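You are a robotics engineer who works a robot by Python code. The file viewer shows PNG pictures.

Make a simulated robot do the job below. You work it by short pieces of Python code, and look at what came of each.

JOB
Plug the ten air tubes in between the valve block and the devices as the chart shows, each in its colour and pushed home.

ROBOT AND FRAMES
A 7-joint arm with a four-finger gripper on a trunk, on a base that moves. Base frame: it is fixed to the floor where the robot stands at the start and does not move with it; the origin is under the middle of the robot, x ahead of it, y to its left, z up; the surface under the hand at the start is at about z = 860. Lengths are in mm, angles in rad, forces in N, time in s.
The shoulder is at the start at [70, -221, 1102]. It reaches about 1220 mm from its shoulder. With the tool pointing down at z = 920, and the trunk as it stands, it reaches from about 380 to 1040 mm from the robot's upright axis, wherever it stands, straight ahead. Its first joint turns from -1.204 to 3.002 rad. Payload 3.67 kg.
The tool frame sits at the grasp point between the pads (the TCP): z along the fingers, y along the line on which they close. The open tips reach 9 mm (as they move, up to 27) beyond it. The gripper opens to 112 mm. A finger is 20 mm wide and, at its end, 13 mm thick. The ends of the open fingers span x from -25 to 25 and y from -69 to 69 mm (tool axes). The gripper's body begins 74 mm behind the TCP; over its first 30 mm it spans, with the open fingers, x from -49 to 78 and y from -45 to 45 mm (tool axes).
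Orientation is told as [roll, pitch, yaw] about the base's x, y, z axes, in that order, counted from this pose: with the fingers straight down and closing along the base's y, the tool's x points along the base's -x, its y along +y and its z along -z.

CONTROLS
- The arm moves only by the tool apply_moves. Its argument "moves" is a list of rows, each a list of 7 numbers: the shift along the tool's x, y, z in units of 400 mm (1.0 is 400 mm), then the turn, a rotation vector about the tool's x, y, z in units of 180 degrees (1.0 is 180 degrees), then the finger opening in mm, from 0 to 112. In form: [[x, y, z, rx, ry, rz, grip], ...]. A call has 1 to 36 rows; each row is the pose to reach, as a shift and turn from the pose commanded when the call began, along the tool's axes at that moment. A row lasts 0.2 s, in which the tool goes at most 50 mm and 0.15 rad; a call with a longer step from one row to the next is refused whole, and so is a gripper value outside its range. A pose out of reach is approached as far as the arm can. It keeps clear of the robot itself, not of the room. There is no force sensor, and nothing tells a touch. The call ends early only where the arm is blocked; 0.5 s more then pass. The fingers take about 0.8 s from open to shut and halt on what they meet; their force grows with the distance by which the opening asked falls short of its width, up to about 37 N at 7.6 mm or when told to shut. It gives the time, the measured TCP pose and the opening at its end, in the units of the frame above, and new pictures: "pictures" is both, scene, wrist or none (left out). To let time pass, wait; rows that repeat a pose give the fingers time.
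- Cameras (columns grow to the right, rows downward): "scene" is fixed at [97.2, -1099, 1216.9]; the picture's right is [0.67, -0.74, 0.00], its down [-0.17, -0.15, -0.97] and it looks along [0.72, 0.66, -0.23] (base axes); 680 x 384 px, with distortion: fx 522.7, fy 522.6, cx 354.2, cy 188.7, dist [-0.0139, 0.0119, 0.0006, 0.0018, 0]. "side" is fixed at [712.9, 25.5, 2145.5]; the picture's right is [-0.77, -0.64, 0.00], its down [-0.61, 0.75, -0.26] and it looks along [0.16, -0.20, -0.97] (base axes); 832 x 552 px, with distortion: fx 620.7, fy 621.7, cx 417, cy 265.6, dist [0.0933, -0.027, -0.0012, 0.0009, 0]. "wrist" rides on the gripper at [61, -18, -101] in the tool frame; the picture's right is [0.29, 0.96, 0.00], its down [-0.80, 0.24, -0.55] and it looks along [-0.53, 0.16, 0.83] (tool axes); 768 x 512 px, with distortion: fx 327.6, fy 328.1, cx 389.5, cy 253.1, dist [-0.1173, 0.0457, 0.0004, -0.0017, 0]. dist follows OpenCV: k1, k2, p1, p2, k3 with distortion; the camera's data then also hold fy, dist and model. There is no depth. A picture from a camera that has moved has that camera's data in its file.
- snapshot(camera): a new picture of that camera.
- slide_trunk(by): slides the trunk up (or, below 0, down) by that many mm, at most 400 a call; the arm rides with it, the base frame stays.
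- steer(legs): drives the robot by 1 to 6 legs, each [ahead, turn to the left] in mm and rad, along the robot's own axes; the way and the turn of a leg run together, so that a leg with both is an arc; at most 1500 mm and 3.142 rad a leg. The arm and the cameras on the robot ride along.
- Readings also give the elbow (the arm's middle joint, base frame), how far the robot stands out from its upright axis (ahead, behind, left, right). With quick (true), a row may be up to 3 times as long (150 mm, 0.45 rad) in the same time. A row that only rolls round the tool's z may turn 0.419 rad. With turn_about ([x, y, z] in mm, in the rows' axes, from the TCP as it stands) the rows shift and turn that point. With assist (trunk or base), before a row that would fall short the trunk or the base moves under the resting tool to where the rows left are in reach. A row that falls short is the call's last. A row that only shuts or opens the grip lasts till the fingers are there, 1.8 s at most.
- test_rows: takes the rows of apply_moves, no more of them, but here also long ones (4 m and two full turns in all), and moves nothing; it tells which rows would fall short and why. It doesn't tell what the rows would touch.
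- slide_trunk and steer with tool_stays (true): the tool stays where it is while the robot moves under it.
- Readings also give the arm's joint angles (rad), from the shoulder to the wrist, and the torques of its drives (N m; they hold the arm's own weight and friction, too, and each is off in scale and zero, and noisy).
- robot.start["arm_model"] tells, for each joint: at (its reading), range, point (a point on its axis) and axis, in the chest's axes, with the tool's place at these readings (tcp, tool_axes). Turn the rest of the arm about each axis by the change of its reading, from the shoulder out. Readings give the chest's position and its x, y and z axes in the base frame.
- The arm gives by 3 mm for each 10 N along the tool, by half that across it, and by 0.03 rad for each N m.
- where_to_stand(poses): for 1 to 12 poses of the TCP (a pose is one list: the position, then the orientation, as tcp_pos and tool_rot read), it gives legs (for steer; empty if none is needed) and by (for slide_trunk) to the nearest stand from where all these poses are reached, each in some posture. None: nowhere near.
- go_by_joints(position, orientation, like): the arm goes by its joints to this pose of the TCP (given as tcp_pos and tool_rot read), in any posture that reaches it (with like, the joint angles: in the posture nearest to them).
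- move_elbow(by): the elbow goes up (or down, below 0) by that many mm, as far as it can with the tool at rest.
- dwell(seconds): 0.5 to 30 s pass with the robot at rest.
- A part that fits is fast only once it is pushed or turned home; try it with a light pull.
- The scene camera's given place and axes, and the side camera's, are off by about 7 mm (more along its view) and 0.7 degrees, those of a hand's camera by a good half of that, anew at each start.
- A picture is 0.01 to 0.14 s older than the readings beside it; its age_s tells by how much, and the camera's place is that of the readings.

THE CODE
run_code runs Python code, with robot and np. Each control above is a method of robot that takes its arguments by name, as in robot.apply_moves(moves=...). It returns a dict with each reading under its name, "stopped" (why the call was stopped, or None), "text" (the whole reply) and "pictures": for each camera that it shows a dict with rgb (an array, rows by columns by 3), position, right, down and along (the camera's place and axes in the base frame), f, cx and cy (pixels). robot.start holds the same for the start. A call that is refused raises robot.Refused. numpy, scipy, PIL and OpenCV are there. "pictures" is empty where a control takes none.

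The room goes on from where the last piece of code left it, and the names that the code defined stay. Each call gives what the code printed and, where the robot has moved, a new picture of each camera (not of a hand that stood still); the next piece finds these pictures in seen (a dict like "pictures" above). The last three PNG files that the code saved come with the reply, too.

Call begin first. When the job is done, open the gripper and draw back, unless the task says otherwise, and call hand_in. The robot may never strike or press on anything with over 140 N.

Request:
begin()

```text
The code runs in /workdir/runs/start0.
t: 0.0
tcp_pos: [632.8, 62.2, 1146.2]
tool_rot: [0.001, 0.001, 0.0]
gripper_width: 112.2
joint angles: [2.829, -0.098, 0.487, 1.789, -0.073, -1.031, 0.529]
joint torques: [25.4, 15.55, 0.75, -12.7, 0.23, 0.21, 0.03]
elbow: [260.5, -154.2, 1583.8]
trunk travel left (down, up): [-550.0, 290.0]
robot x, y, heading: [3.6, 0.6, -0.003]
stands out: [699.0, 280.0, 300.0, 300.0]
chest position: [0.9, -0.3, 1101.4]
chest axes: [[1.0, 0.0, -0.0001], [0.0, 1.0, 0.0001], [0.0001, -0.0001, 1.0]]
at 0 s; pictures: scene, wrist, side
```

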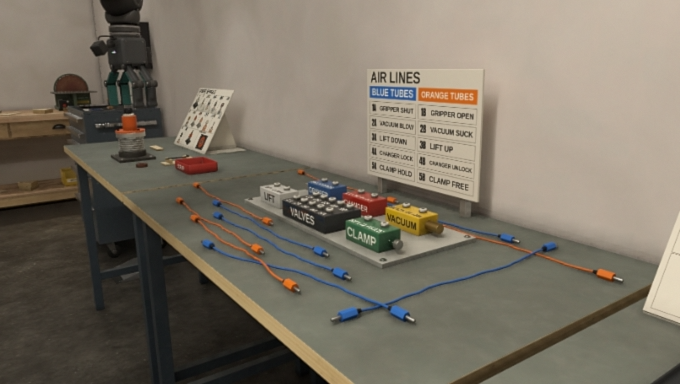

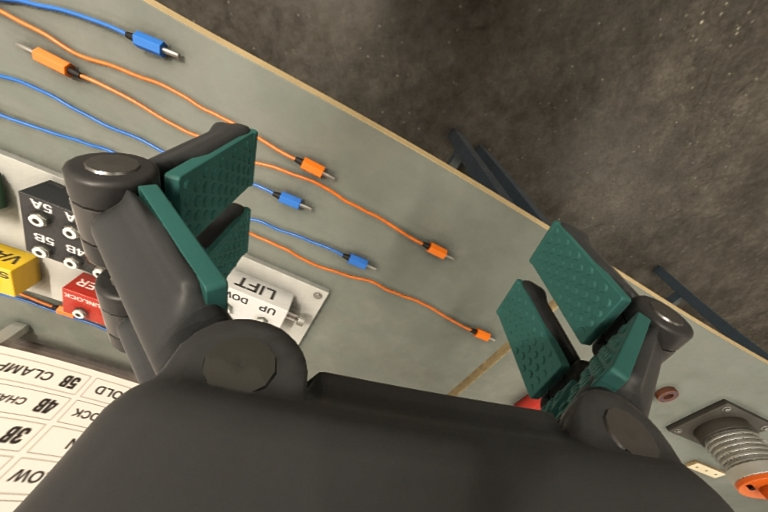

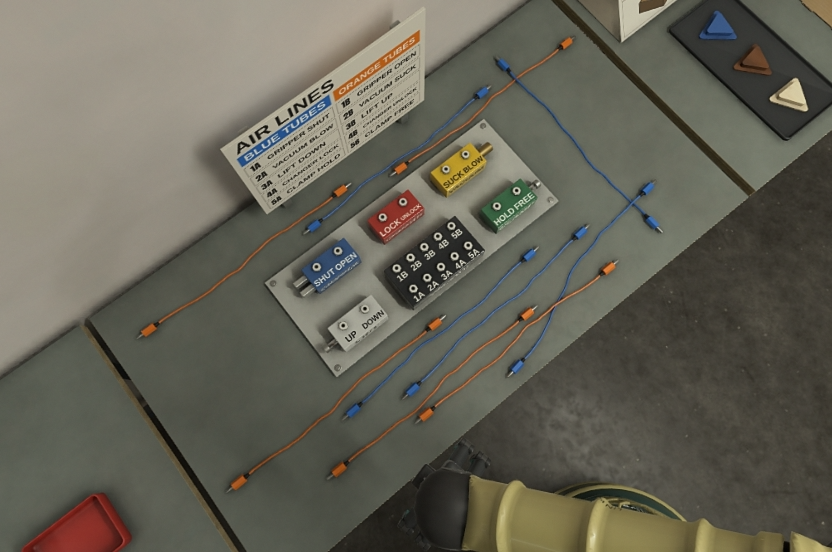

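```python
import os
print({k:v for k,v in robot.start.items() if k not in('pictures','text')})
for k,v in robot.start['pictures'].items():
    print(k,{a:(b if a!='rgb' else b.shape) for a,b in v.items()})
from PIL import Image
import cv2
P=robot.start['pictures']
Image.fromarray(P['side']['rgb'][0:400,200:620]).resize((1260,1200),Image.LANCZOS).save('a.png')
Image.fromarray(P['scene']['rgb'][50:300,220:520]).resize((1200,1000),Image.LANCZOS).save('b.png')
print(os.listdir('.'))
```

```text
{'stopped': None, 't': 0.0, 'tcp_pos': [632.8, 62.2, 1146.2], 'tool_rot': [0.001, 0.001, 0.0], 'gripper_width': 112.2, 'joint angles': [2.829, -0.098, 0.487, 1.789, -0.073, -1.031, 0.529], 'joint torques': [25.4, 15.55, 0.75, -12.7, 0.23, 0.21, 0.03], 'elbow': [260.5, -154.2, 1583.8], 'trunk travel left (down, up)': [-550.0, 290.0], 'robot x, y, heading': [3.6, 0.6, -0.003], 'stands out': [699.0, 280.0, 300.0, 300.0], 'chest position': [0.9, -0.3, 1101.4], 'chest axes': [[1.0, 0.0, -0.0001], [0.0, 1.0, 0.0001], [0.0001, -0.0001, 1.0]], 'arm_model': {'at': [2.82848, -0.09756, 0.48747, 1.78931, -0.07261, -1.03149, 0.52953], 'range': [[-1.15192, 2.96706], [-0.40143, 2.56563], [-2.56563, 2.56563], [0.03491, 2.51327], [-2.86234, 2.86234], [-2.00713, 2.00713], [-3.00197, 3.00197]], 'point': [[69.8, -136.0, 0.1], [69.8, -221.3, 0.1], [117.7, -206.1, 147.8], [259.4, -153.5, 481.0], [390.6, -79.7, 433.4], [632.3, 61.9, 265.8], [632.3, 61.9, 210.8]], 'axis': [[0.0, -1.0, 0.0001], [0.9514, 0.0, -0.3079], [0.3065, 0.0976, 0.9469], [-0.4721, 0.8793, 0.0621], [0.7404, 0.4338, -0.5134], [0.5056, -0.8628, 0.0001], [0.0002, 0.0001, -1.0]], 'slides': [False, False, False, False, False, False, False], 'tcp': [632.4, 61.9, 44.3], 'tool_axes': [[-1.0, -0.0005, -0.0002], [-0.0005, 1.0, 0.0001], [0.0002, 0.0001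, -1.0]]}}
scene {'position': array([   97.2, -1099. ,  1216.9]), 'right': array([ 0.6743, -0.7384,  0.    ]), 'down': array([-0.1673, -0.1527, -0.974 ]), 'along': array([ 0.7192,  0.6568, -0.2265]), 'f': 522.7, 'cx': 354.2, 'cy': 188.7, 'fy': 522.6, 'dist': array([-0.0139,  0.0119,  0.0006,  0.0018,  0.    ]), 'model': 'radial', 'age_s': 0.09, 'rgb': (384, 680, 3)}
wrist {'position': array([ 571.3,   42.3, 1247.6]), 'right': array([-2.893e-01,  9.573e-01,  3.000e-04]), 'down': array([0.7966, 0.2404, 0.5545]), 'along': array([ 0.5308,  0.1606, -0.8322]), 'f': 327.6, 'cx': 389.5, 'cy': 253.1, 'fy': 328.1, 'dist': array([-0.1173,  0.0457,  0.0004, -0.0017,  0.    ]), 'model': 'radial', 'age_s': 0.055, 'rgb': (512, 768, 3)}
side {'position': array([ 712.9,   25.5, 2145.5]), 'right': array([-0.7725, -0.635 ,  0.    ]), 'down': array([-0.6133,  0.7461, -0.2592]), 'along': array([ 0.1646, -0.2003, -0.9658]), 'f': 620.7, 'cx': 417.0, 'cy': 265.6, 'fy': 621.7, 'dist': array([ 0.0933, -0.027 , -0.0012,  0.0009,  0.    ]), 'model': 'radial', 'age_s': 0.06, 'rgb': (552, 832, 3)}
['now.json', '.link', '.new', 'a.png', '.mark', '.shown', 'printed.txt', 'pics', 'b.png']
at 0 s; pictures: a.png, b.png
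```

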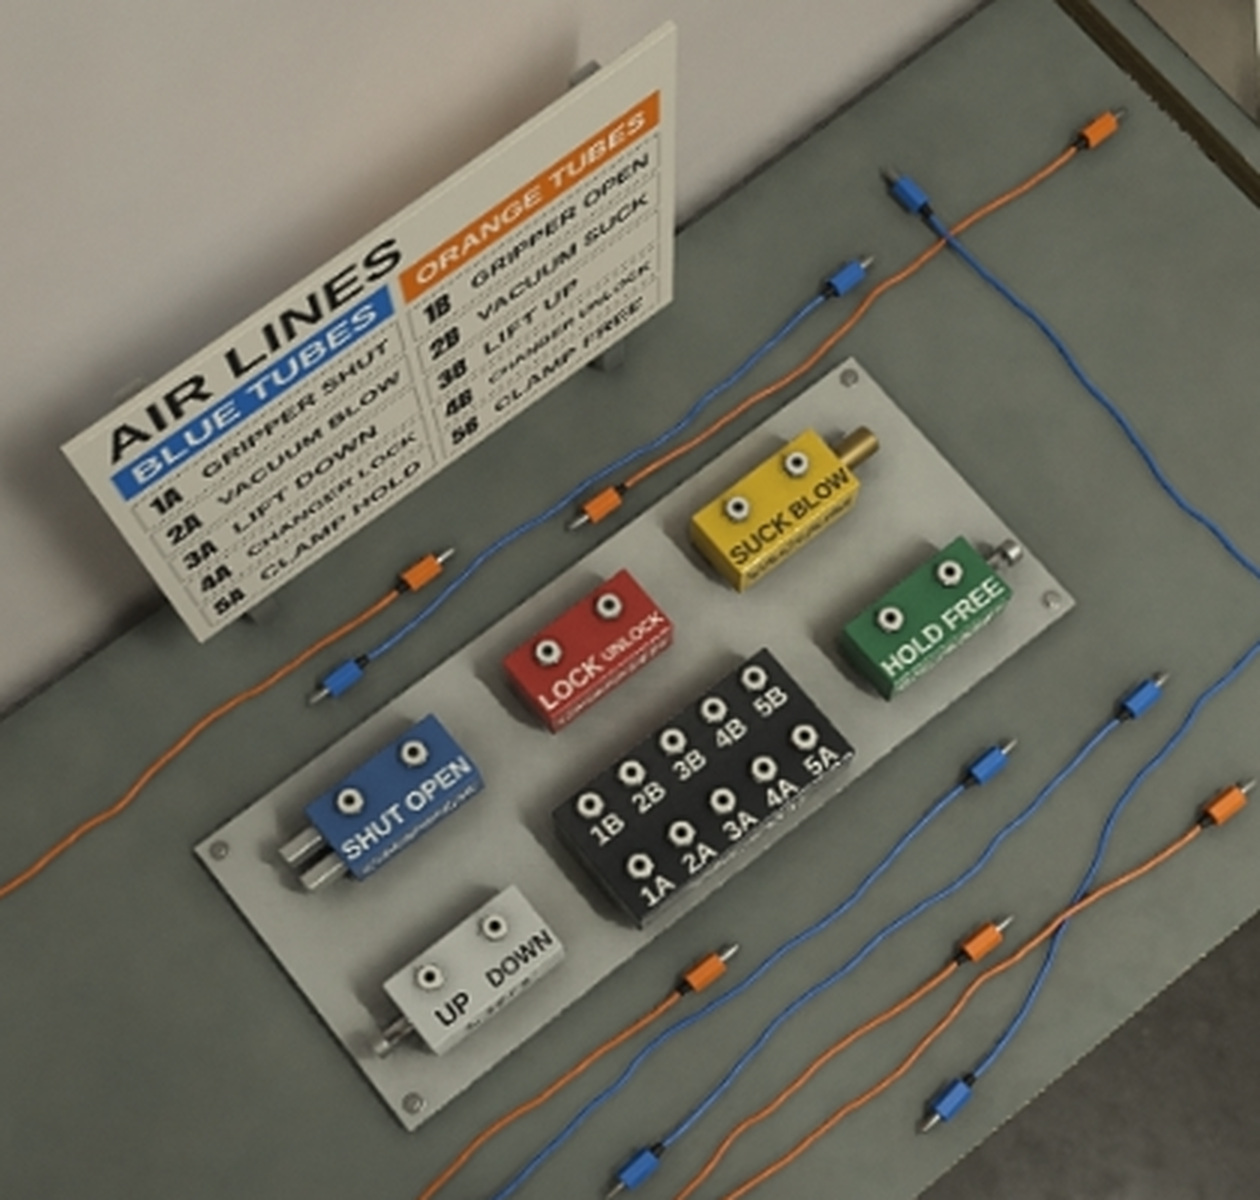

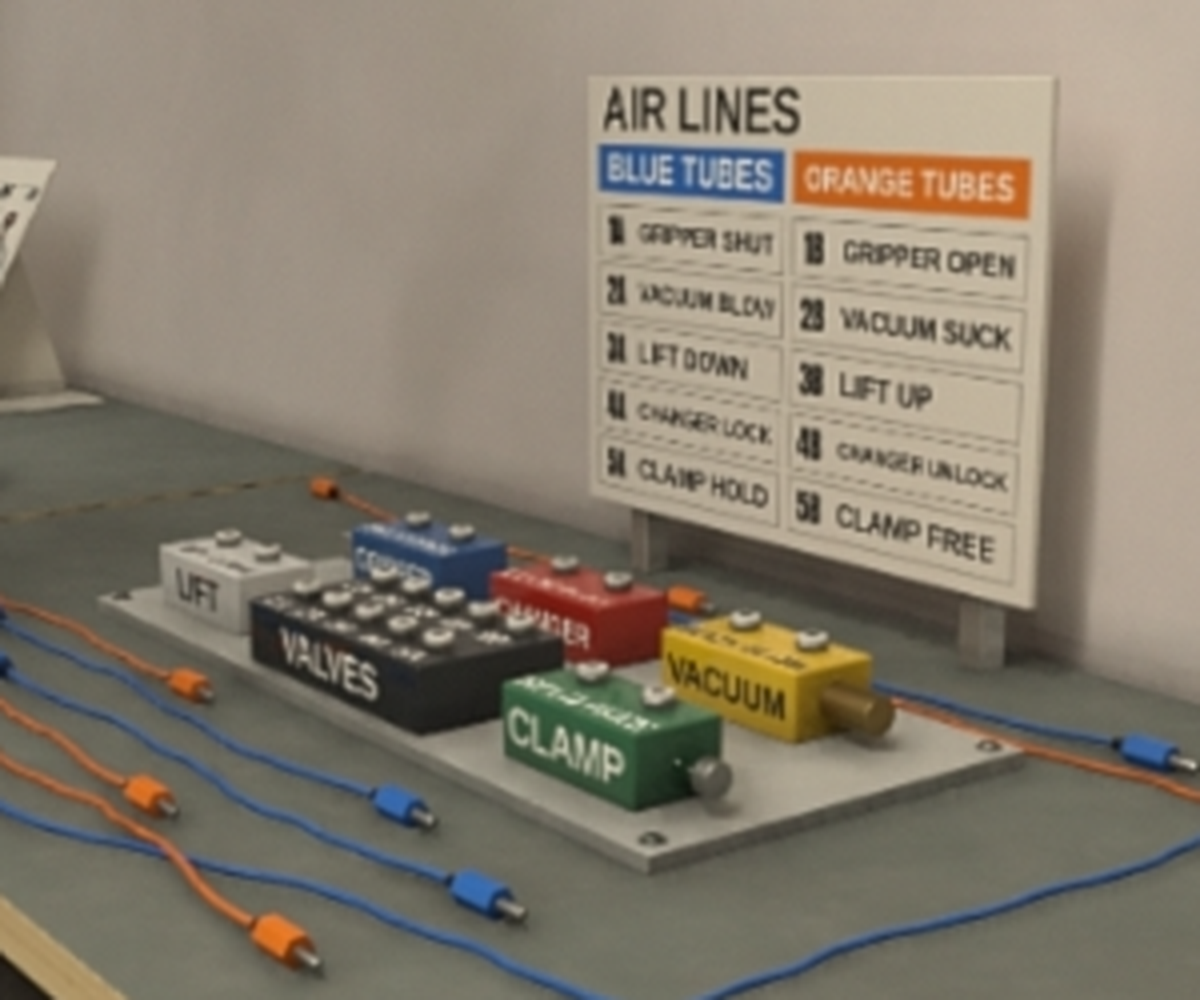

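```python
from scipy.spatial.transform import Rotation as Rot
def Kd(c):
    return np.array([[c['f'],0,c['cx']],[0,c.get('fy',c['f']),c['cy']],[0,0,1.]]), np.array(c.get('dist',np.zeros(5)),float)
def Rc(c):
    return np.array([c['right'],c['down'],c['along']],float)
def proj(c,pts):
    pts=np.atleast_2d(np.array(pts,float))
    K,d=Kd(c)
    q=(pts-np.array(c['position']))@Rc(c).T
    uv,_=cv2.projectPoints(q.reshape(-1,1,3),np.zeros(3),np.zeros(3),K,d)
    return uv.reshape(-1,2)
def ray(c,uv):
    K,d=Kd(c)
    uv=np.atleast_2d(np.array(uv,float))
    n=cv2.undistortPointsIter(uv.reshape(-1,1,2),K,d,None,None,(cv2.TERM_CRITERIA_COUNT|cv2.TERM_CRITERIA_EPS,50,1e-10)).reshape(-1,2)
    v=np.c_[n,np.ones(len(n))]@Rc(c)
    return v/np.linalg.norm(v,axis=1,keepdims=True)
def onz(c,uv,z):
    v=ray(c,uv);p=np.array(c['position'])
    return p+v*((z-p[2])/v[:,2])[:,None]
def ortho(c,x0,x1,y0,y1,z,s=1.0,grid=50):
    # picture: up = +x, left = +y
    xs=np.arange(x1,x0,-1/s);ys=np.arange(y1,y0,-1/s)
    X,Y=np.meshgrid(xs,ys,indexing='ij')
    pts=np.c_[X.ravel(),Y.ravel(),np.full(X.size,z)]
    q=(pts-np.array(c['position']))@Rc(c).T
    K,d=Kd(c)
    x=q[:,0]/q[:,2];y=q[:,1]/q[:,2];r2=x*x+y*y
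    rad=1+d[0]*r2+d[1]*r2*r2+d[4]*r2**3
    xd=x*rad+2*d[2]*x*y+d[3]*(r2+2*x*x);yd=y*rad+d[2]*(r2+2*y*y)+2*d[3]*x*y
    u=K[0,0]*xd+K[0,2];v=K[1,1]*yd+K[1,2]
    u[q[:,2]<=0]=-10
    im=cv2.remap(np.ascontiguousarray(c['rgb']),u.reshape(X.shape).astype('f4'),v.reshape(X.shape).astype('f4'),cv2.INTER_CUBIC)
    if grid:
        for x in np.arange(np.ceil(x0/grid)*grid,x1,grid):
            r=int(round((x1-x)*s));cv2.line(im,(0,r),(12,r),(255,255,0),1);cv2.putText(im,'%d'%x,(14,r+4),0,0.4,(255,255,0),1)
            for y in np.arange(np.ceil(y0/grid)*grid,y1,grid):
                cc=int(round((y1-y)*s));cv2.drawMarker(im,(cc,r),(255,255,0),0,5,1)
        for y in np.arange(np.ceil(y0/grid)*grid,y1,grid):
            cc=int(round((y1-y)*s));cv2.line(im,(cc,0),(cc,12),(255,255,0),1);cv2.putText(im,'%d'%y,(cc-12,24),0,0.4,(255,255,0),1)
    return im
def save(im,n): Image.fromarray(im).save(n)
save(ortho(P['side'],500,1400,-850,400,860,1.2),'a.png')
```

```text
at 0 s; pictures: a.png
```

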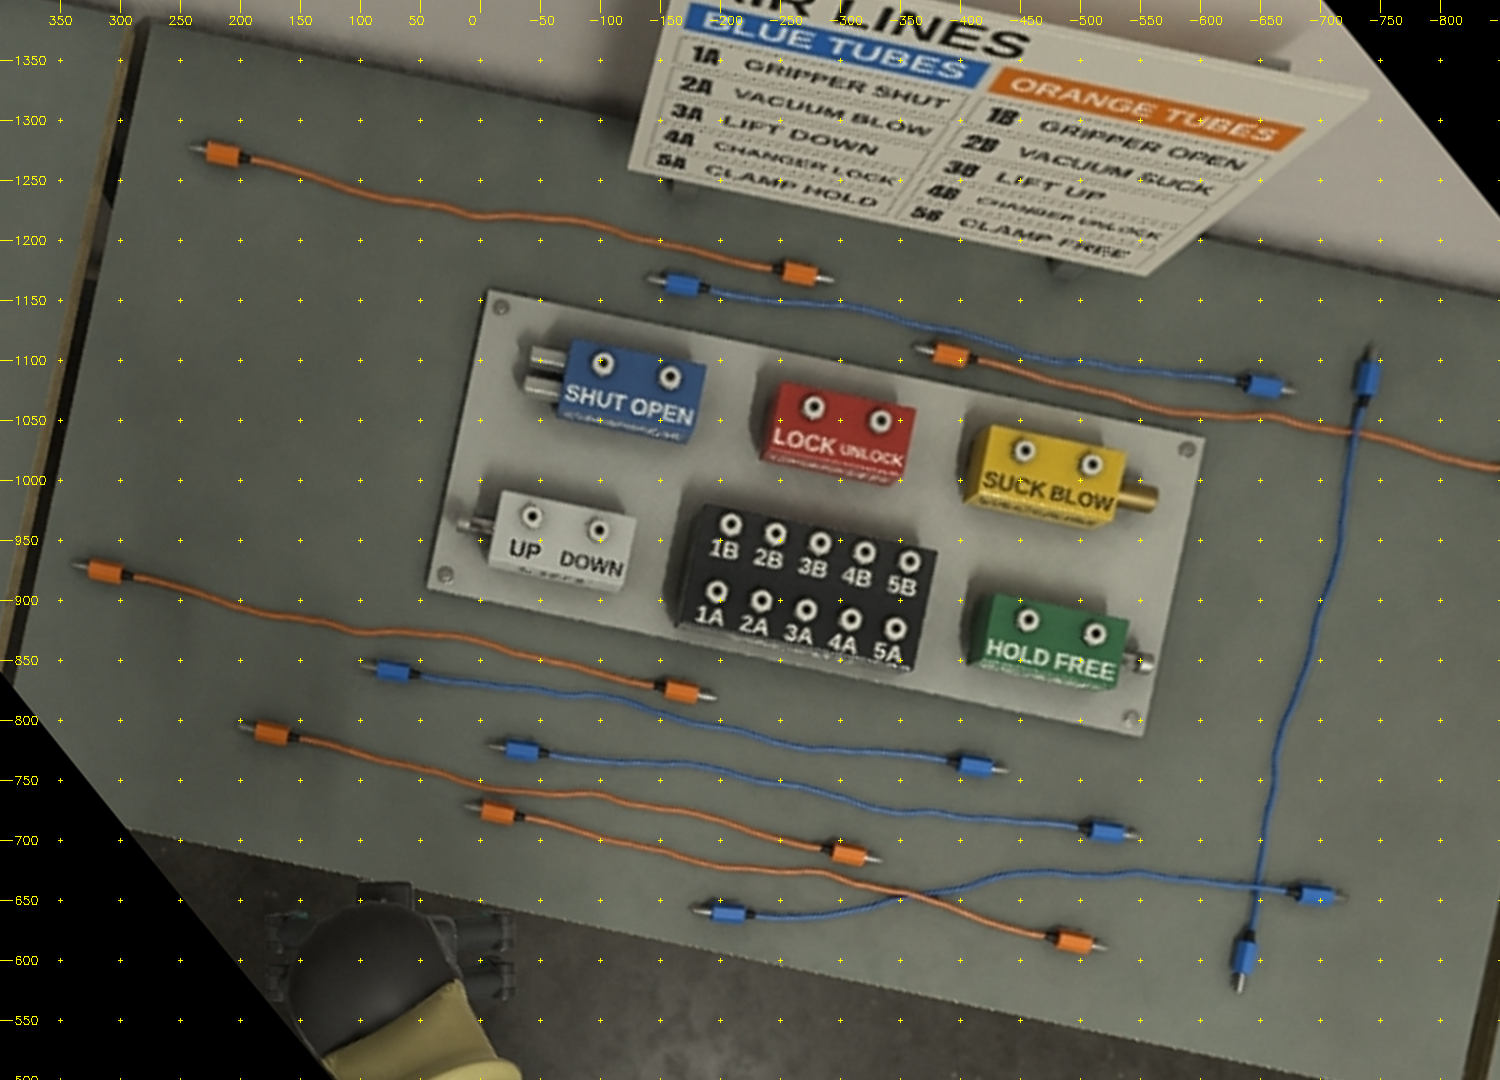

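```python
R0=np.diag([-1.,1,-1])
def rpy2R(r): return Rot.from_euler('xyz',r).as_matrix()@R0
def R2rpy(R): return Rot.from_matrix(R@R0).as_euler('xyz')
S={'r':robot.start,'grip':112.}
S['p']=np.array(robot.start['tcp_pos'],float);S['R']=rpy2R(robot.start['tool_rot'])
def upd(r,reset=False):
    S['r']=r
    if reset:
        S['p']=np.array(r['tcp_pos'],float);S['R']=rpy2R(r['tool_rot'])
    return r
def meas(): return np.array(S['r']['tcp_pos'],float),rpy2R(S['r']['tool_rot'])
def brief(r=None):
    r=r or S['r']
    print('t',r['t'],'tcp',r['tcp_pos'],'rot',r['tool_rot'],'g',r['gripper_width'],'q',r['joint angles'],'stopped',r['stopped'])
r=robot.steer(legs=[[0,0.25],[270,0],[0,-0.452]]);upd(r,True);print(r['text'])
r=robot.apply_moves(moves=[[0,0,0,0,0,0,16]],pictures='both');upd(r);S['grip']=16;print(r['text'])
```

```text
t: 4.2
tcp_pos: [889.7, 3.1, 1144.8]
tool_rot: [0.0, -0.001, -0.198]
gripper_width: 112.2
joint angles: [2.829, -0.098, 0.487, 1.791, -0.072, -1.031, 0.529]
joint torques: [26.11, 15.75, 0.42, -12.76, 0.13, 0.09, 0.06]
elbow: [484.3, -132.9, 1583.0]
trunk travel left (down, up): [-550.0, 290.0]
robot x, y, heading: [260.0, 69.2, -0.199]
stands out: [699.0, 280.0, 300.0, 300.0]
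chest position: [258.7, 66.9, 1101.3]
chest axes: [[0.9805, -0.1966, -0.0001], [0.1966, 0.9805, -0.0002], [0.0002, 0.0001, 1.0]]
t: 5.4
tcp_pos: [889.8, 3.1, 1144.6]
tool_rot: [0.002, 0.0, -0.195]
gripper_width: 15.4
joint angles: [2.829, -0.098, 0.487, 1.791, -0.072, -1.03, 0.529]
joint torques: [25.68, 16.18, 0.74, -12.76, 0.24, 0.13, 0.02]
elbow: [484.3, -132.9, 1583.0]
joints allow a turn about the tool's z of: [0.524, -4.363]
trunk travel left (down, up): [-550.0, 290.0]
robot x, y, heading: [260.0, 69.1, -0.199]
stands out: [699.0, 280.0, 300.0, 300.0]
chest position: [258.6, 66.6, 1101.3]
chest axes: [[0.9807, -0.1955, -0.0001], [0.1955, 0.9807, 0.0001], [0.0001, -0.0001, 1.0]]
at 5 s; pictures: scene, wrist, side
```

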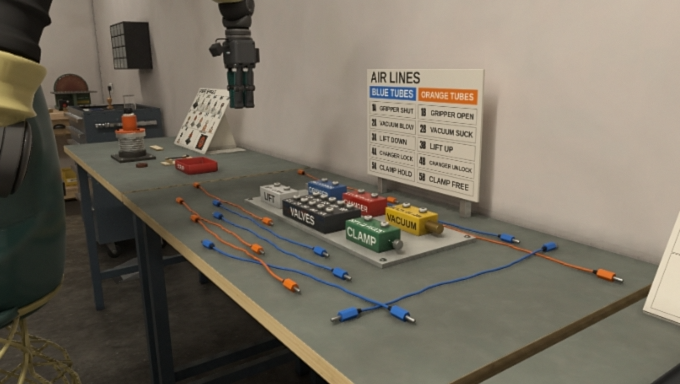

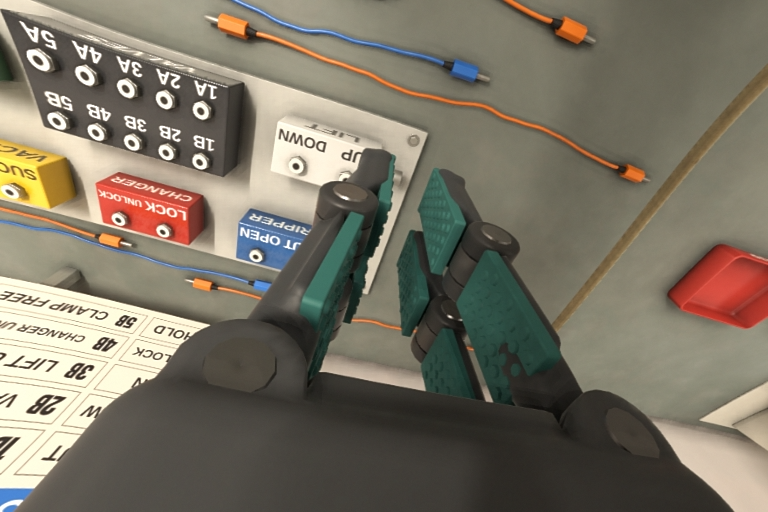

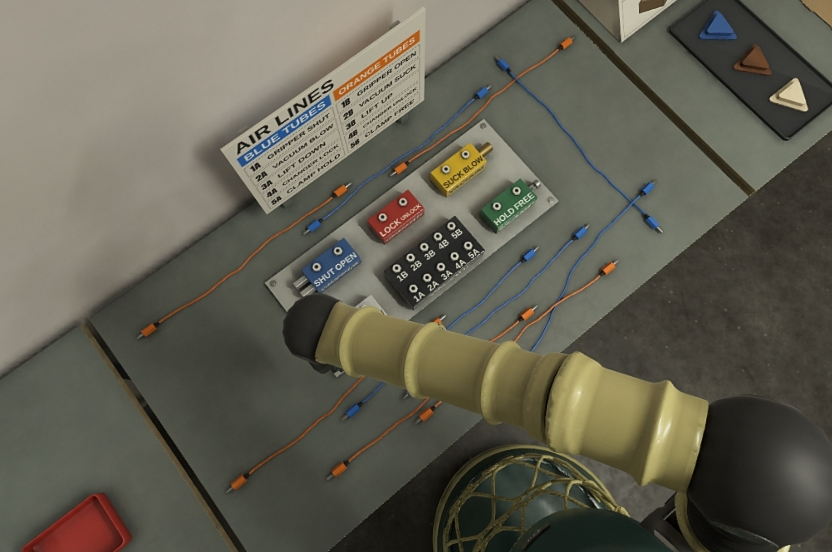

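```python
PSI=-0.205
U=np.array([np.cos(PSI),np.sin(PSI),0]);V=np.array([-np.sin(PSI),np.cos(PSI),0]);Z=np.array([0,0,1.])
def T(u,v,z): return u*U+v*V+z*Z
def uvz(p): p=np.array(p);return np.array([p@U,p@V,p[...,2]]).T
def Rz(a): return Rot.from_rotvec([0,0,a]).as_matrix()
def Ry(a): return Rot.from_rotvec([0,a,0]).as_matrix()
def Rx(a): return Rot.from_rotvec([a,0,0]).as_matrix()
D=np.pi/180
def ori(yaw=0,pitch=0,roll=0): # degrees, yaw from table frame
    return Rz(PSI+yaw*D)@Ry(pitch*D)@Rx(roll*D)@R0
def interp(p0,Ra,p1,Rb,step=40,rstep=0.13):
    rv=Rot.from_matrix(Ra.T@Rb).as_rotvec()
    n=max(1,int(np.ceil(max(np.linalg.norm(p1-p0)/step,np.linalg.norm(rv)/rstep))))
    return [(p0+(p1-p0)*k/n,Ra@Rot.from_rotvec(rv*k/n).as_matrix()) for k in range(1,n+1)]
def torow(p,R,g,p0=None,Ra=None):
    p0=S['p'] if p0 is None else p0;Ra=S['R'] if Ra is None else Ra
    return [float(x) for x in list(Ra.T@(p-p0)/400)+list(Rot.from_matrix(Ra.T@R).as_rotvec()/np.pi)+[g]]
class Stop(Exception): pass
def run(poses,grip=None,pictures=None,strict=True):
    g=S['grip'] if grip is None else grip
    i=0;r=None
    while i<len(poses):
        ch=[]
        for p,R in poses[i:i+36]:
            if np.linalg.norm(Rot.from_matrix(S['R'].T@R).as_rotvec())>2.9: break
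            ch.append((p,R))
        i+=len(ch)
        kw={}
        if pictures and i>=len(poses): kw['pictures']=pictures
        r=robot.apply_moves(moves=[torow(p,R,g) for p,R in ch],**kw)
        S['grip']=g;upd(r);S['p'],S['R']=np.array(ch[-1][0]),np.array(ch[-1][1])
        pm,Rm=meas()
        e=np.linalg.norm(pm-S['p']);er=np.linalg.norm(Rot.from_matrix(Rm.T@S['R']).as_rotvec())
        if r['stopped'] or (strict and (e>6 or er>0.05)):
            print('STOP',r['stopped'],'err',np.round(pm-S['p'],1),round(er,3));print(r['text'])
            if r['stopped']: upd(r,True)
            raise Stop()
    return r
def path(way,step=40,rstep=0.13):
    out=[];p0,Ra=S['p'],S['R']
    for p,R in way:
        p=p0 if p is None else np.array(p,float);R=Ra if R is None else R
        out+=interp(p0,Ra,p,R,step,rstep);p0,Ra=p,R
    return out
def move(p=None,R=None,grip=None,step=40,rstep=0.13,pictures=None,strict=True):
    return run(path([(p,R)],step,rstep),grip,pictures,strict)
def grip(g,n=1,pictures=None):
    return run([(S['p'],S['R'])]*n,g,pictures,strict=False)
def test(way):
    rows=[torow(p,R,S['grip']) for p,R in way]
    r=robot.test_rows(moves=rows);return r
def snap(cam='wrist'):
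    r=robot.snapshot(camera=cam);c=r['pictures'][cam]
    c=dict(c);c['tp'],c['tR']=meas();c['cp'],c['cR']=S['p'].copy(),S['R'].copy();c['g']=S['r']['gripper_width']
    return c
r=robot.snapshot(camera='wrist');print(r['text'],r.keys())
grip(112)
views=[]
for (u,v,z,yaw,pit) in [(990,100,1060,0,0),(990,-60,1060,0,0),(990,-220,1060,0,0)]:
    move(T(u,v,z),ori(yaw,pit));brief();views.append(snap())
for i,c in enumerate(views): save(c['rgb'],'v%d.png'%i)
```

```text
taken dict_keys(['stopped', 'text', 'taken', 'pictures'])
t 8.1 tcp [991.4, -104.3, 1060.0] rot [-0.001, -0.001, -0.203] g 112.0 q [2.594, -0.054, 0.333, 1.649, -0.159, -0.962, 0.41] stopped None
t 9.8 tcp [958.6, -259.5, 1060.5] rot [-0.001, -0.003, -0.203] g 112.0 q [2.632, 0.133, 0.197, 1.731, -0.264, -0.941, 0.274] stopped None
t 11.0 tcp [922.9, -419.3, 1059.9] rot [0.001, -0.002, -0.204] g 112.0 q [2.658, 0.312, 0.051, 1.709, -0.363, -0.972, 0.113] stopped None
at 11 s; pictures: scene, wrist, side, v0.png, v1.png, v2.png
```

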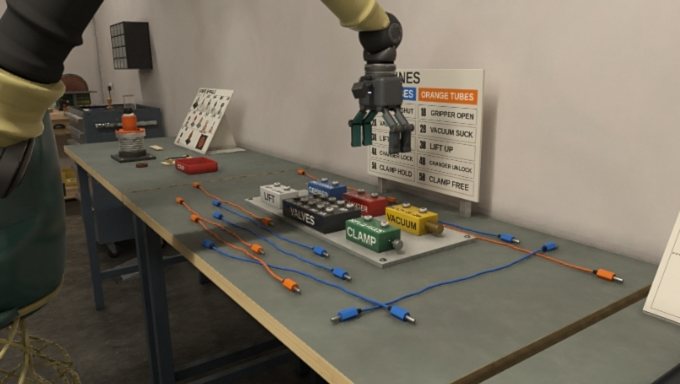

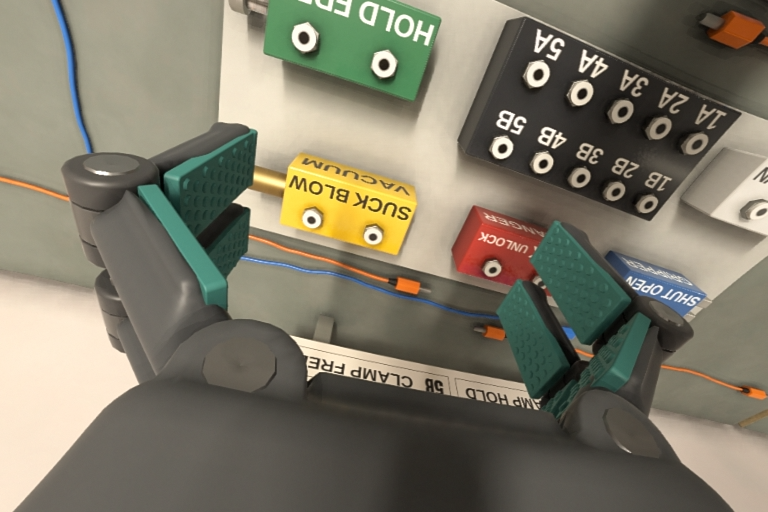

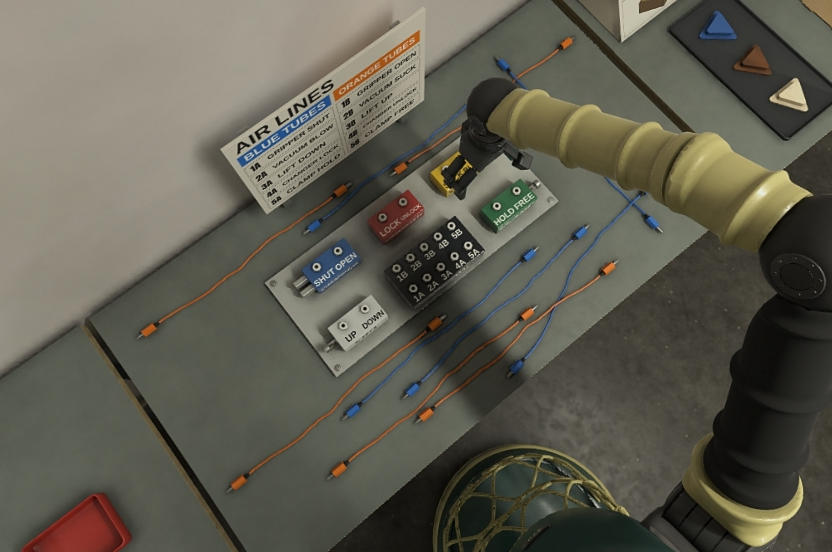

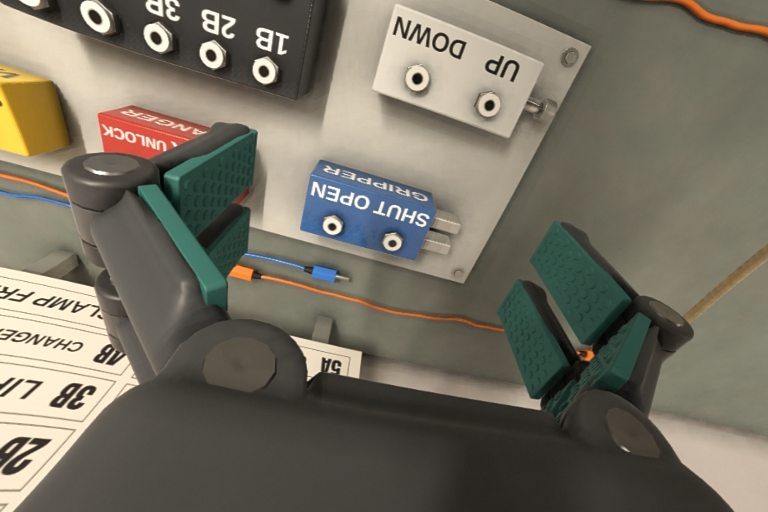

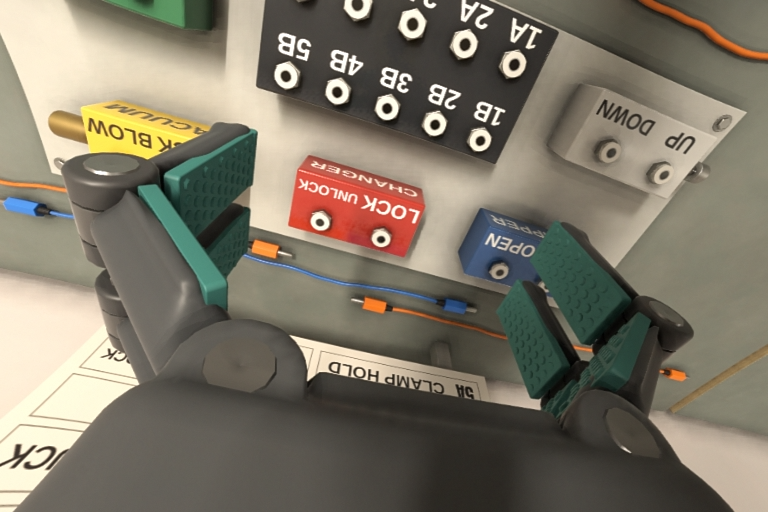

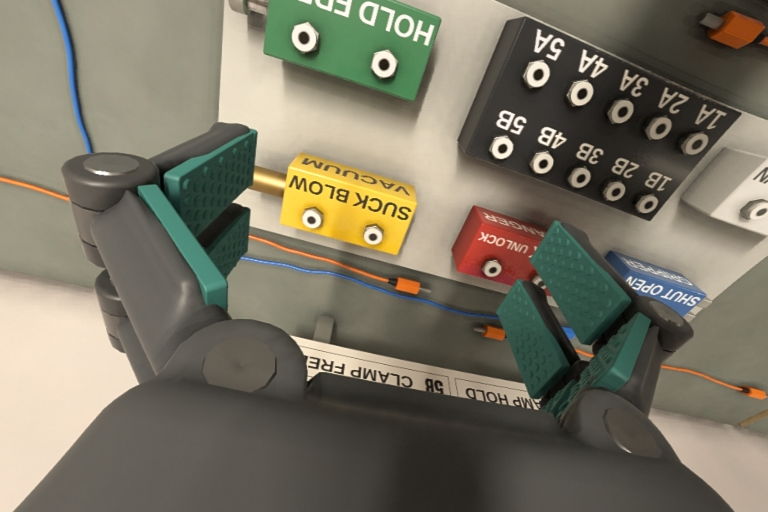

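```python
lst=[(930,-220,990,0,0),(920,-70,990,0,0),(930,90,990,0,0),(940,60,1000,-40,0),(950,-80,1000,-80,0),(930,-120,1010,-45,-25),(900,-70,1020,0,-30),(930,-40,1010,45,-20),(950,-100,1000,75,0),(960,-200,1000,40,10),(980,-70,1000,0,20),(1040,-70,990,0,0)]
for (u,v,z,yaw,pit) in lst:
    w=[(T(u,v,z),ori(yaw,pit))]
    t=test(path(w)); 
    if 'short' in t['text'] and 'no row' not in t['text'].lower(): print(t['text'])
    try:
        move(*w[0]);brief();views.append(snap())
    except Stop: break
print(t['text'])
def sheet(ims,n,cols=3,scale=0.66):
    ims=[cv2.resize(i,None,fx=scale,fy=scale,interpolation=cv2.INTER_AREA if scale<1 else cv2.INTER_CUBIC) for i in ims]
    while len(ims)%cols: ims.append(np.zeros_like(ims[0]))
    save(np.vstack([np.hstack(ims[i:i+cols]) for i in range(0,len(ims),cols)]),n)
sheet([c['rgb'] for c in views[3:]],'a.png')
```

```text
t 12.1 tcp [867.4, -405.2, 991.5] rot [-0.002, -0.004, -0.203] g 112.0 q [2.674, 0.309, -0.002, 1.906, -0.394, -0.785, 0.147] stopped None
t 13.3 tcp [885.9, -255.3, 990.7] rot [-0.005, -0.003, -0.205] g 112.0 q [2.658, 0.133, 0.162, 1.958, -0.297, -0.74, 0.314] stopped None
t 14.8 tcp [929.9, -100.2, 989.9] rot [-0.005, -0.003, -0.203] g 112.0 q [2.609, -0.054, 0.339, 1.857, -0.188, -0.773, 0.463] stopped None
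t 16.4 tcp [933.3, -132.4, 1001.5] rot [0.004, -0.002, -0.904] g 112.0 q [2.653, -0.154, 0.187, 1.852, 0.066, -0.778, 0.895] stopped None
t 18.2 tcp [912.7, -269.9, 1000.3] rot [0.001, 0.003, -1.601] g 112.0 q [2.644, -0.138, -0.077, 1.88, 0.23, -0.782, 1.237] stopped None
t 19.9 tcp [887.0, -306.3, 1010.7] rot [-0.001, -0.432, -0.989] g 112.0 q [2.749, -0.257, -0.077, 2.087, -0.154, -0.386, 0.993] stopped None
t 21.8 tcp [867.5, -252.3, 1020.4] rot [0.0, -0.519, -0.201] g 112.0 q [2.855, -0.009, 0.061, 2.264, -0.492, -0.084, 0.543] stopped None
t 23.7 tcp [901.3, -228.2, 1011.2] rot [0.003, -0.345, 0.576] g 112.0 q [2.644, 0.496, 0.391, 2.059, -0.757, -0.567, -0.091] stopped None
t 25.2 tcp [910.4, -291.4, 1000.3] rot [0.006, -0.001, 1.106] g 112.0 q [2.519, 0.517, 0.475, 1.874, -0.824, -1.014, -0.632] stopped None
t 26.6 tcp [898.9, -390.7, 1001.4] rot [-0.004, 0.177, 0.496] g 112.0 q [2.546, 0.449, 0.272, 1.766, -0.71, -1.121, -0.258] stopped None
t 28.3 tcp [945.9, -269.1, 1000.7] rot [-0.002, 0.349, -0.211] g 112.0 q [2.431, 0.223, 0.297, 1.59, -0.318, -1.271, 0.319] stopped None
t 29.3 tcp [1002.1, -279.8, 990.7] rot [0.002, 0.008, -0.206] g 112.0 q [2.461, 0.211, 0.276, 1.63, -0.421, -0.927, 0.361] stopped None
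every row is in reach
at 29 s; pictures: scene, wrist, side, a.png
```

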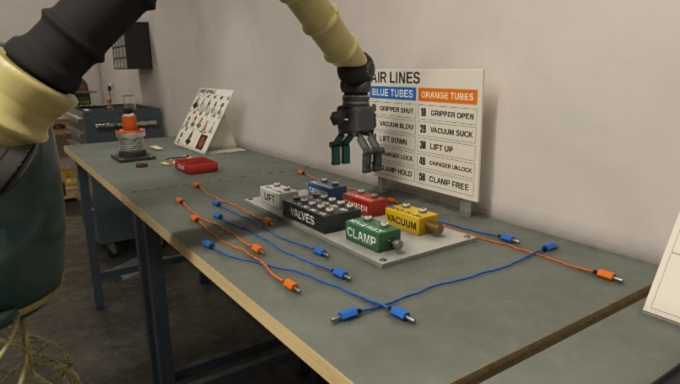

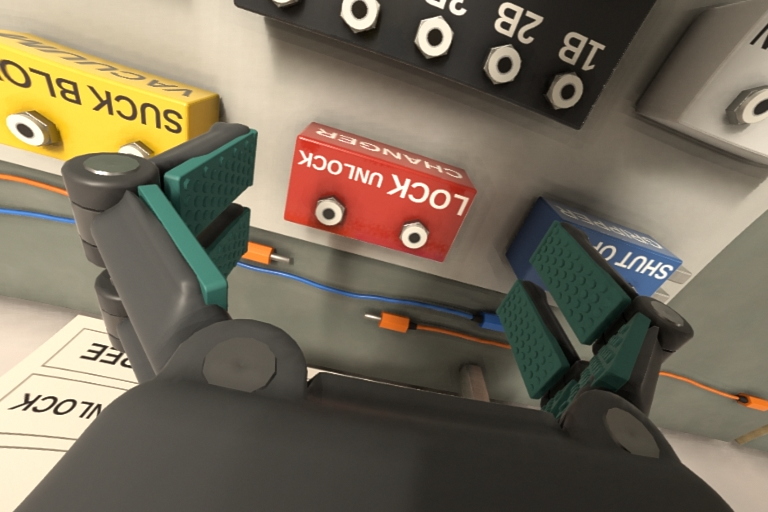

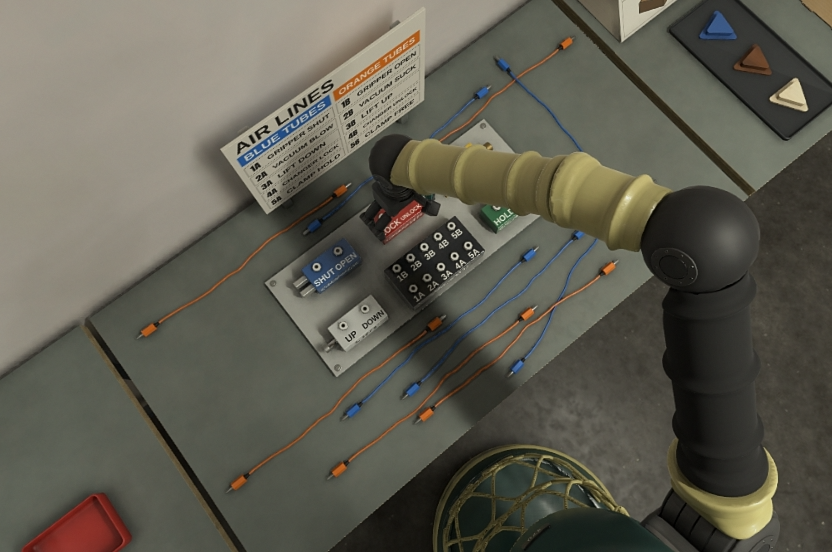

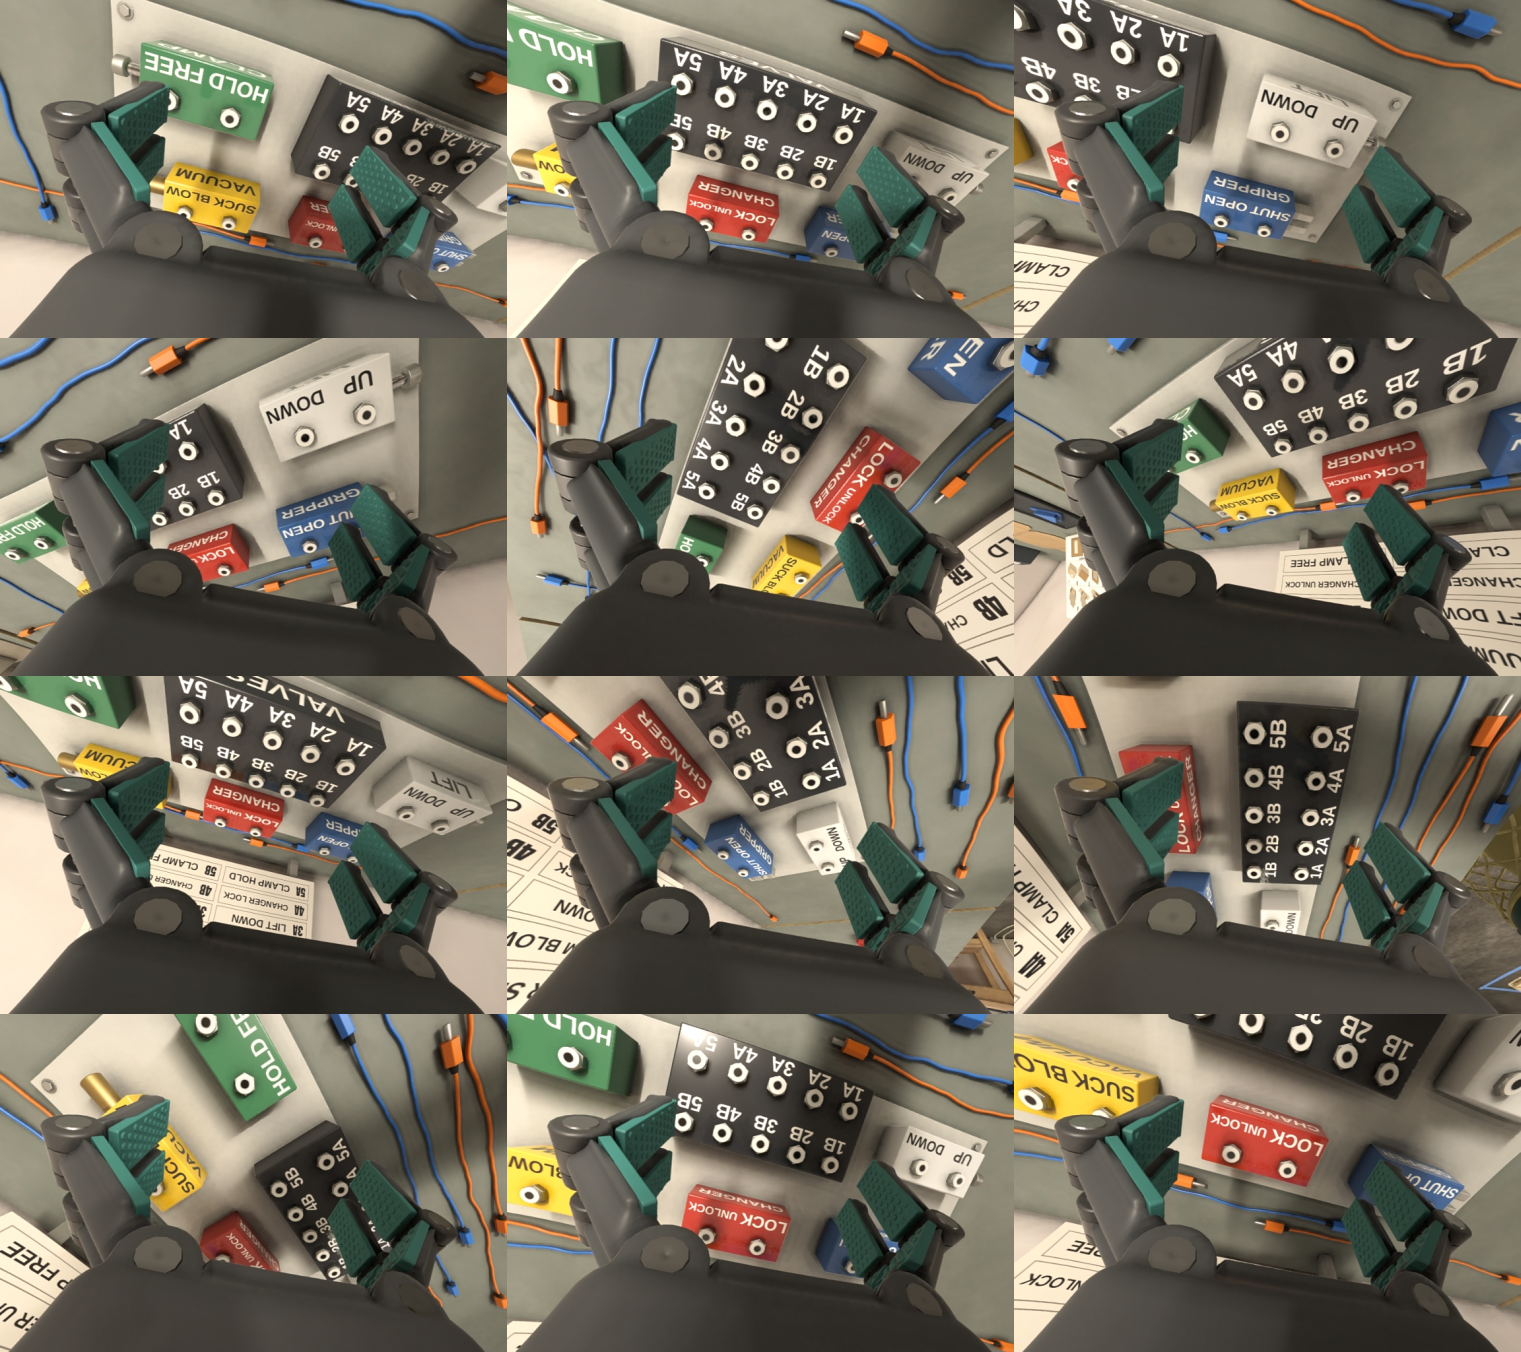

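```python
from scipy.optimize import least_squares
from scipy import ndimage as ndi
px={'1B':(590,804),'2B':(631,772),'3B':(672,740),'4B':(713,709),'5B':(754,677),'1A':(639,864),'2A':(681,832),'3A':(722,800),'4A':(763,768),'5A':(805,736),
'SHUT':(349,800),'OPEN':(413,752),'LOCK':(547,651),'UNLOCK':(609,604),'SUCK':(737,507),'BLOW':(797,462),'UP':(429,976),'DOWN':(494,927),'HOLD':(890,618),'FREE':(950,571)}
side_uv={k:np.array([200+(a+.5)/3-.5,(b+.5)/3-.5]) for k,(a,b) in px.items()}
SK={k:onz(P['side'],side_uv[k],912)[0] for k in px}
def holes(c):
    g=cv2.cvtColor(c['rgb'],cv2.COLOR_RGB2GRAY).astype(float)
    out=[]
    lab,n=ndi.label(g<85)
    for i,sl in enumerate(ndi.find_objects(lab)):
        m=lab[sl]==i+1;a=m.sum()
        if a<12 or a>500: continue
        y0,y1,x0,x1=sl[0].start-5,sl[0].stop+5,sl[1].start-5,sl[1].stop+5
        if y0<0 or x0<0 or y1>g.shape[0] or x1>g.shape[1]: continue
        mm=lab[y0:y1,x0:x1]==i+1;gg=g[y0:y1,x0:x1]
        ring=ndi.binary_dilation(mm,iterations=3)&~ndi.binary_dilation(mm,iterations=2)
        if np.percentile(gg[ring],10)<110: continue
        sat=np.ptp(c['rgb'][y0:y1,x0:x1][ring].astype(float),axis=1).mean()
        if sat>45: continue
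        ys,xs=np.nonzero(mm);ev=np.linalg.eigvalsh(np.cov(xs,ys))
        if a/(4*np.pi*np.sqrt(max(ev[0]*ev[1],1e-6)))<0.9: continue
        hi=np.percentile(gg[ring],40);lo=np.median(gg[mm])
        w=np.clip((hi-gg)/(hi-lo),0,1);w=np.clip((w-.15)/.7,0,1)*ndi.binary_dilation(mm,iterations=2)
        Y,X=np.mgrid[y0:y1,x0:x1]
        out.append(((w*X).sum()/w.sum(),(w*Y).sum()/w.sum(),w.sum(),4*np.sqrt(ev[1])))
    return np.array(out).reshape(-1,4)
for c in views: c['holes']=holes(c)
# nominal mount
def mount_of(c): return c['tR'].T@(np.array(c['position'])-c['tp']), Rc(c)@c['tR']
ms=[mount_of(c) for c in views]
print(np.round([m[0] for m in ms],2)); print(np.round(ms[0][1],4),np.round(ms[5][1],4))
ims=[]
for c in views[:6]:
    im=c['rgb'].copy()
    for h in c['holes']: cv2.circle(im,(int(h[0]),int(h[1])),9,(0,255,0),1)
    for k,p in SK.items():
        q=proj(c,p)[0]
        if abs(q).max()<2000: cv2.drawMarker(im,(int(q[0]),int(q[1])),(255,0,255),0,8,2)
    ims.append(im)
sheet(ims,'a.png')
```

```text
[[  61.33  -19.08 -101.44]
 [  61.86  -19.02  -99.17]
 [  60.14  -18.71 -101.84]
 [  62.84  -17.82 -102.02]
 [  61.22  -18.5  -100.59]
 [  62.21  -17.68 -103.5 ]
 [  62.31  -18.23 -100.9 ]
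 [  60.69  -18.03 -102.24]
 [  60.63  -17.38 -102.59]
 [  61.68  -18.89 -103.18]
 [  61.07  -18.58 -100.85]
 [  60.21  -16.98 -102.66]
 [  60.18  -18.44 -100.81]
 [  62.81  -19.64 -101.29]
 [  60.13  -16.59 -100.76]]
[[ 0.2877  0.9577  0.0011]
 [-0.7976  0.2402 -0.5532]
 [-0.5301  0.1584  0.833 ]] [[ 0.2868  0.958   0.    ]
 [-0.7995  0.2395 -0.5508]
 [-0.5278  0.1579  0.8345]]
at 29 s; pictures: a.png
```

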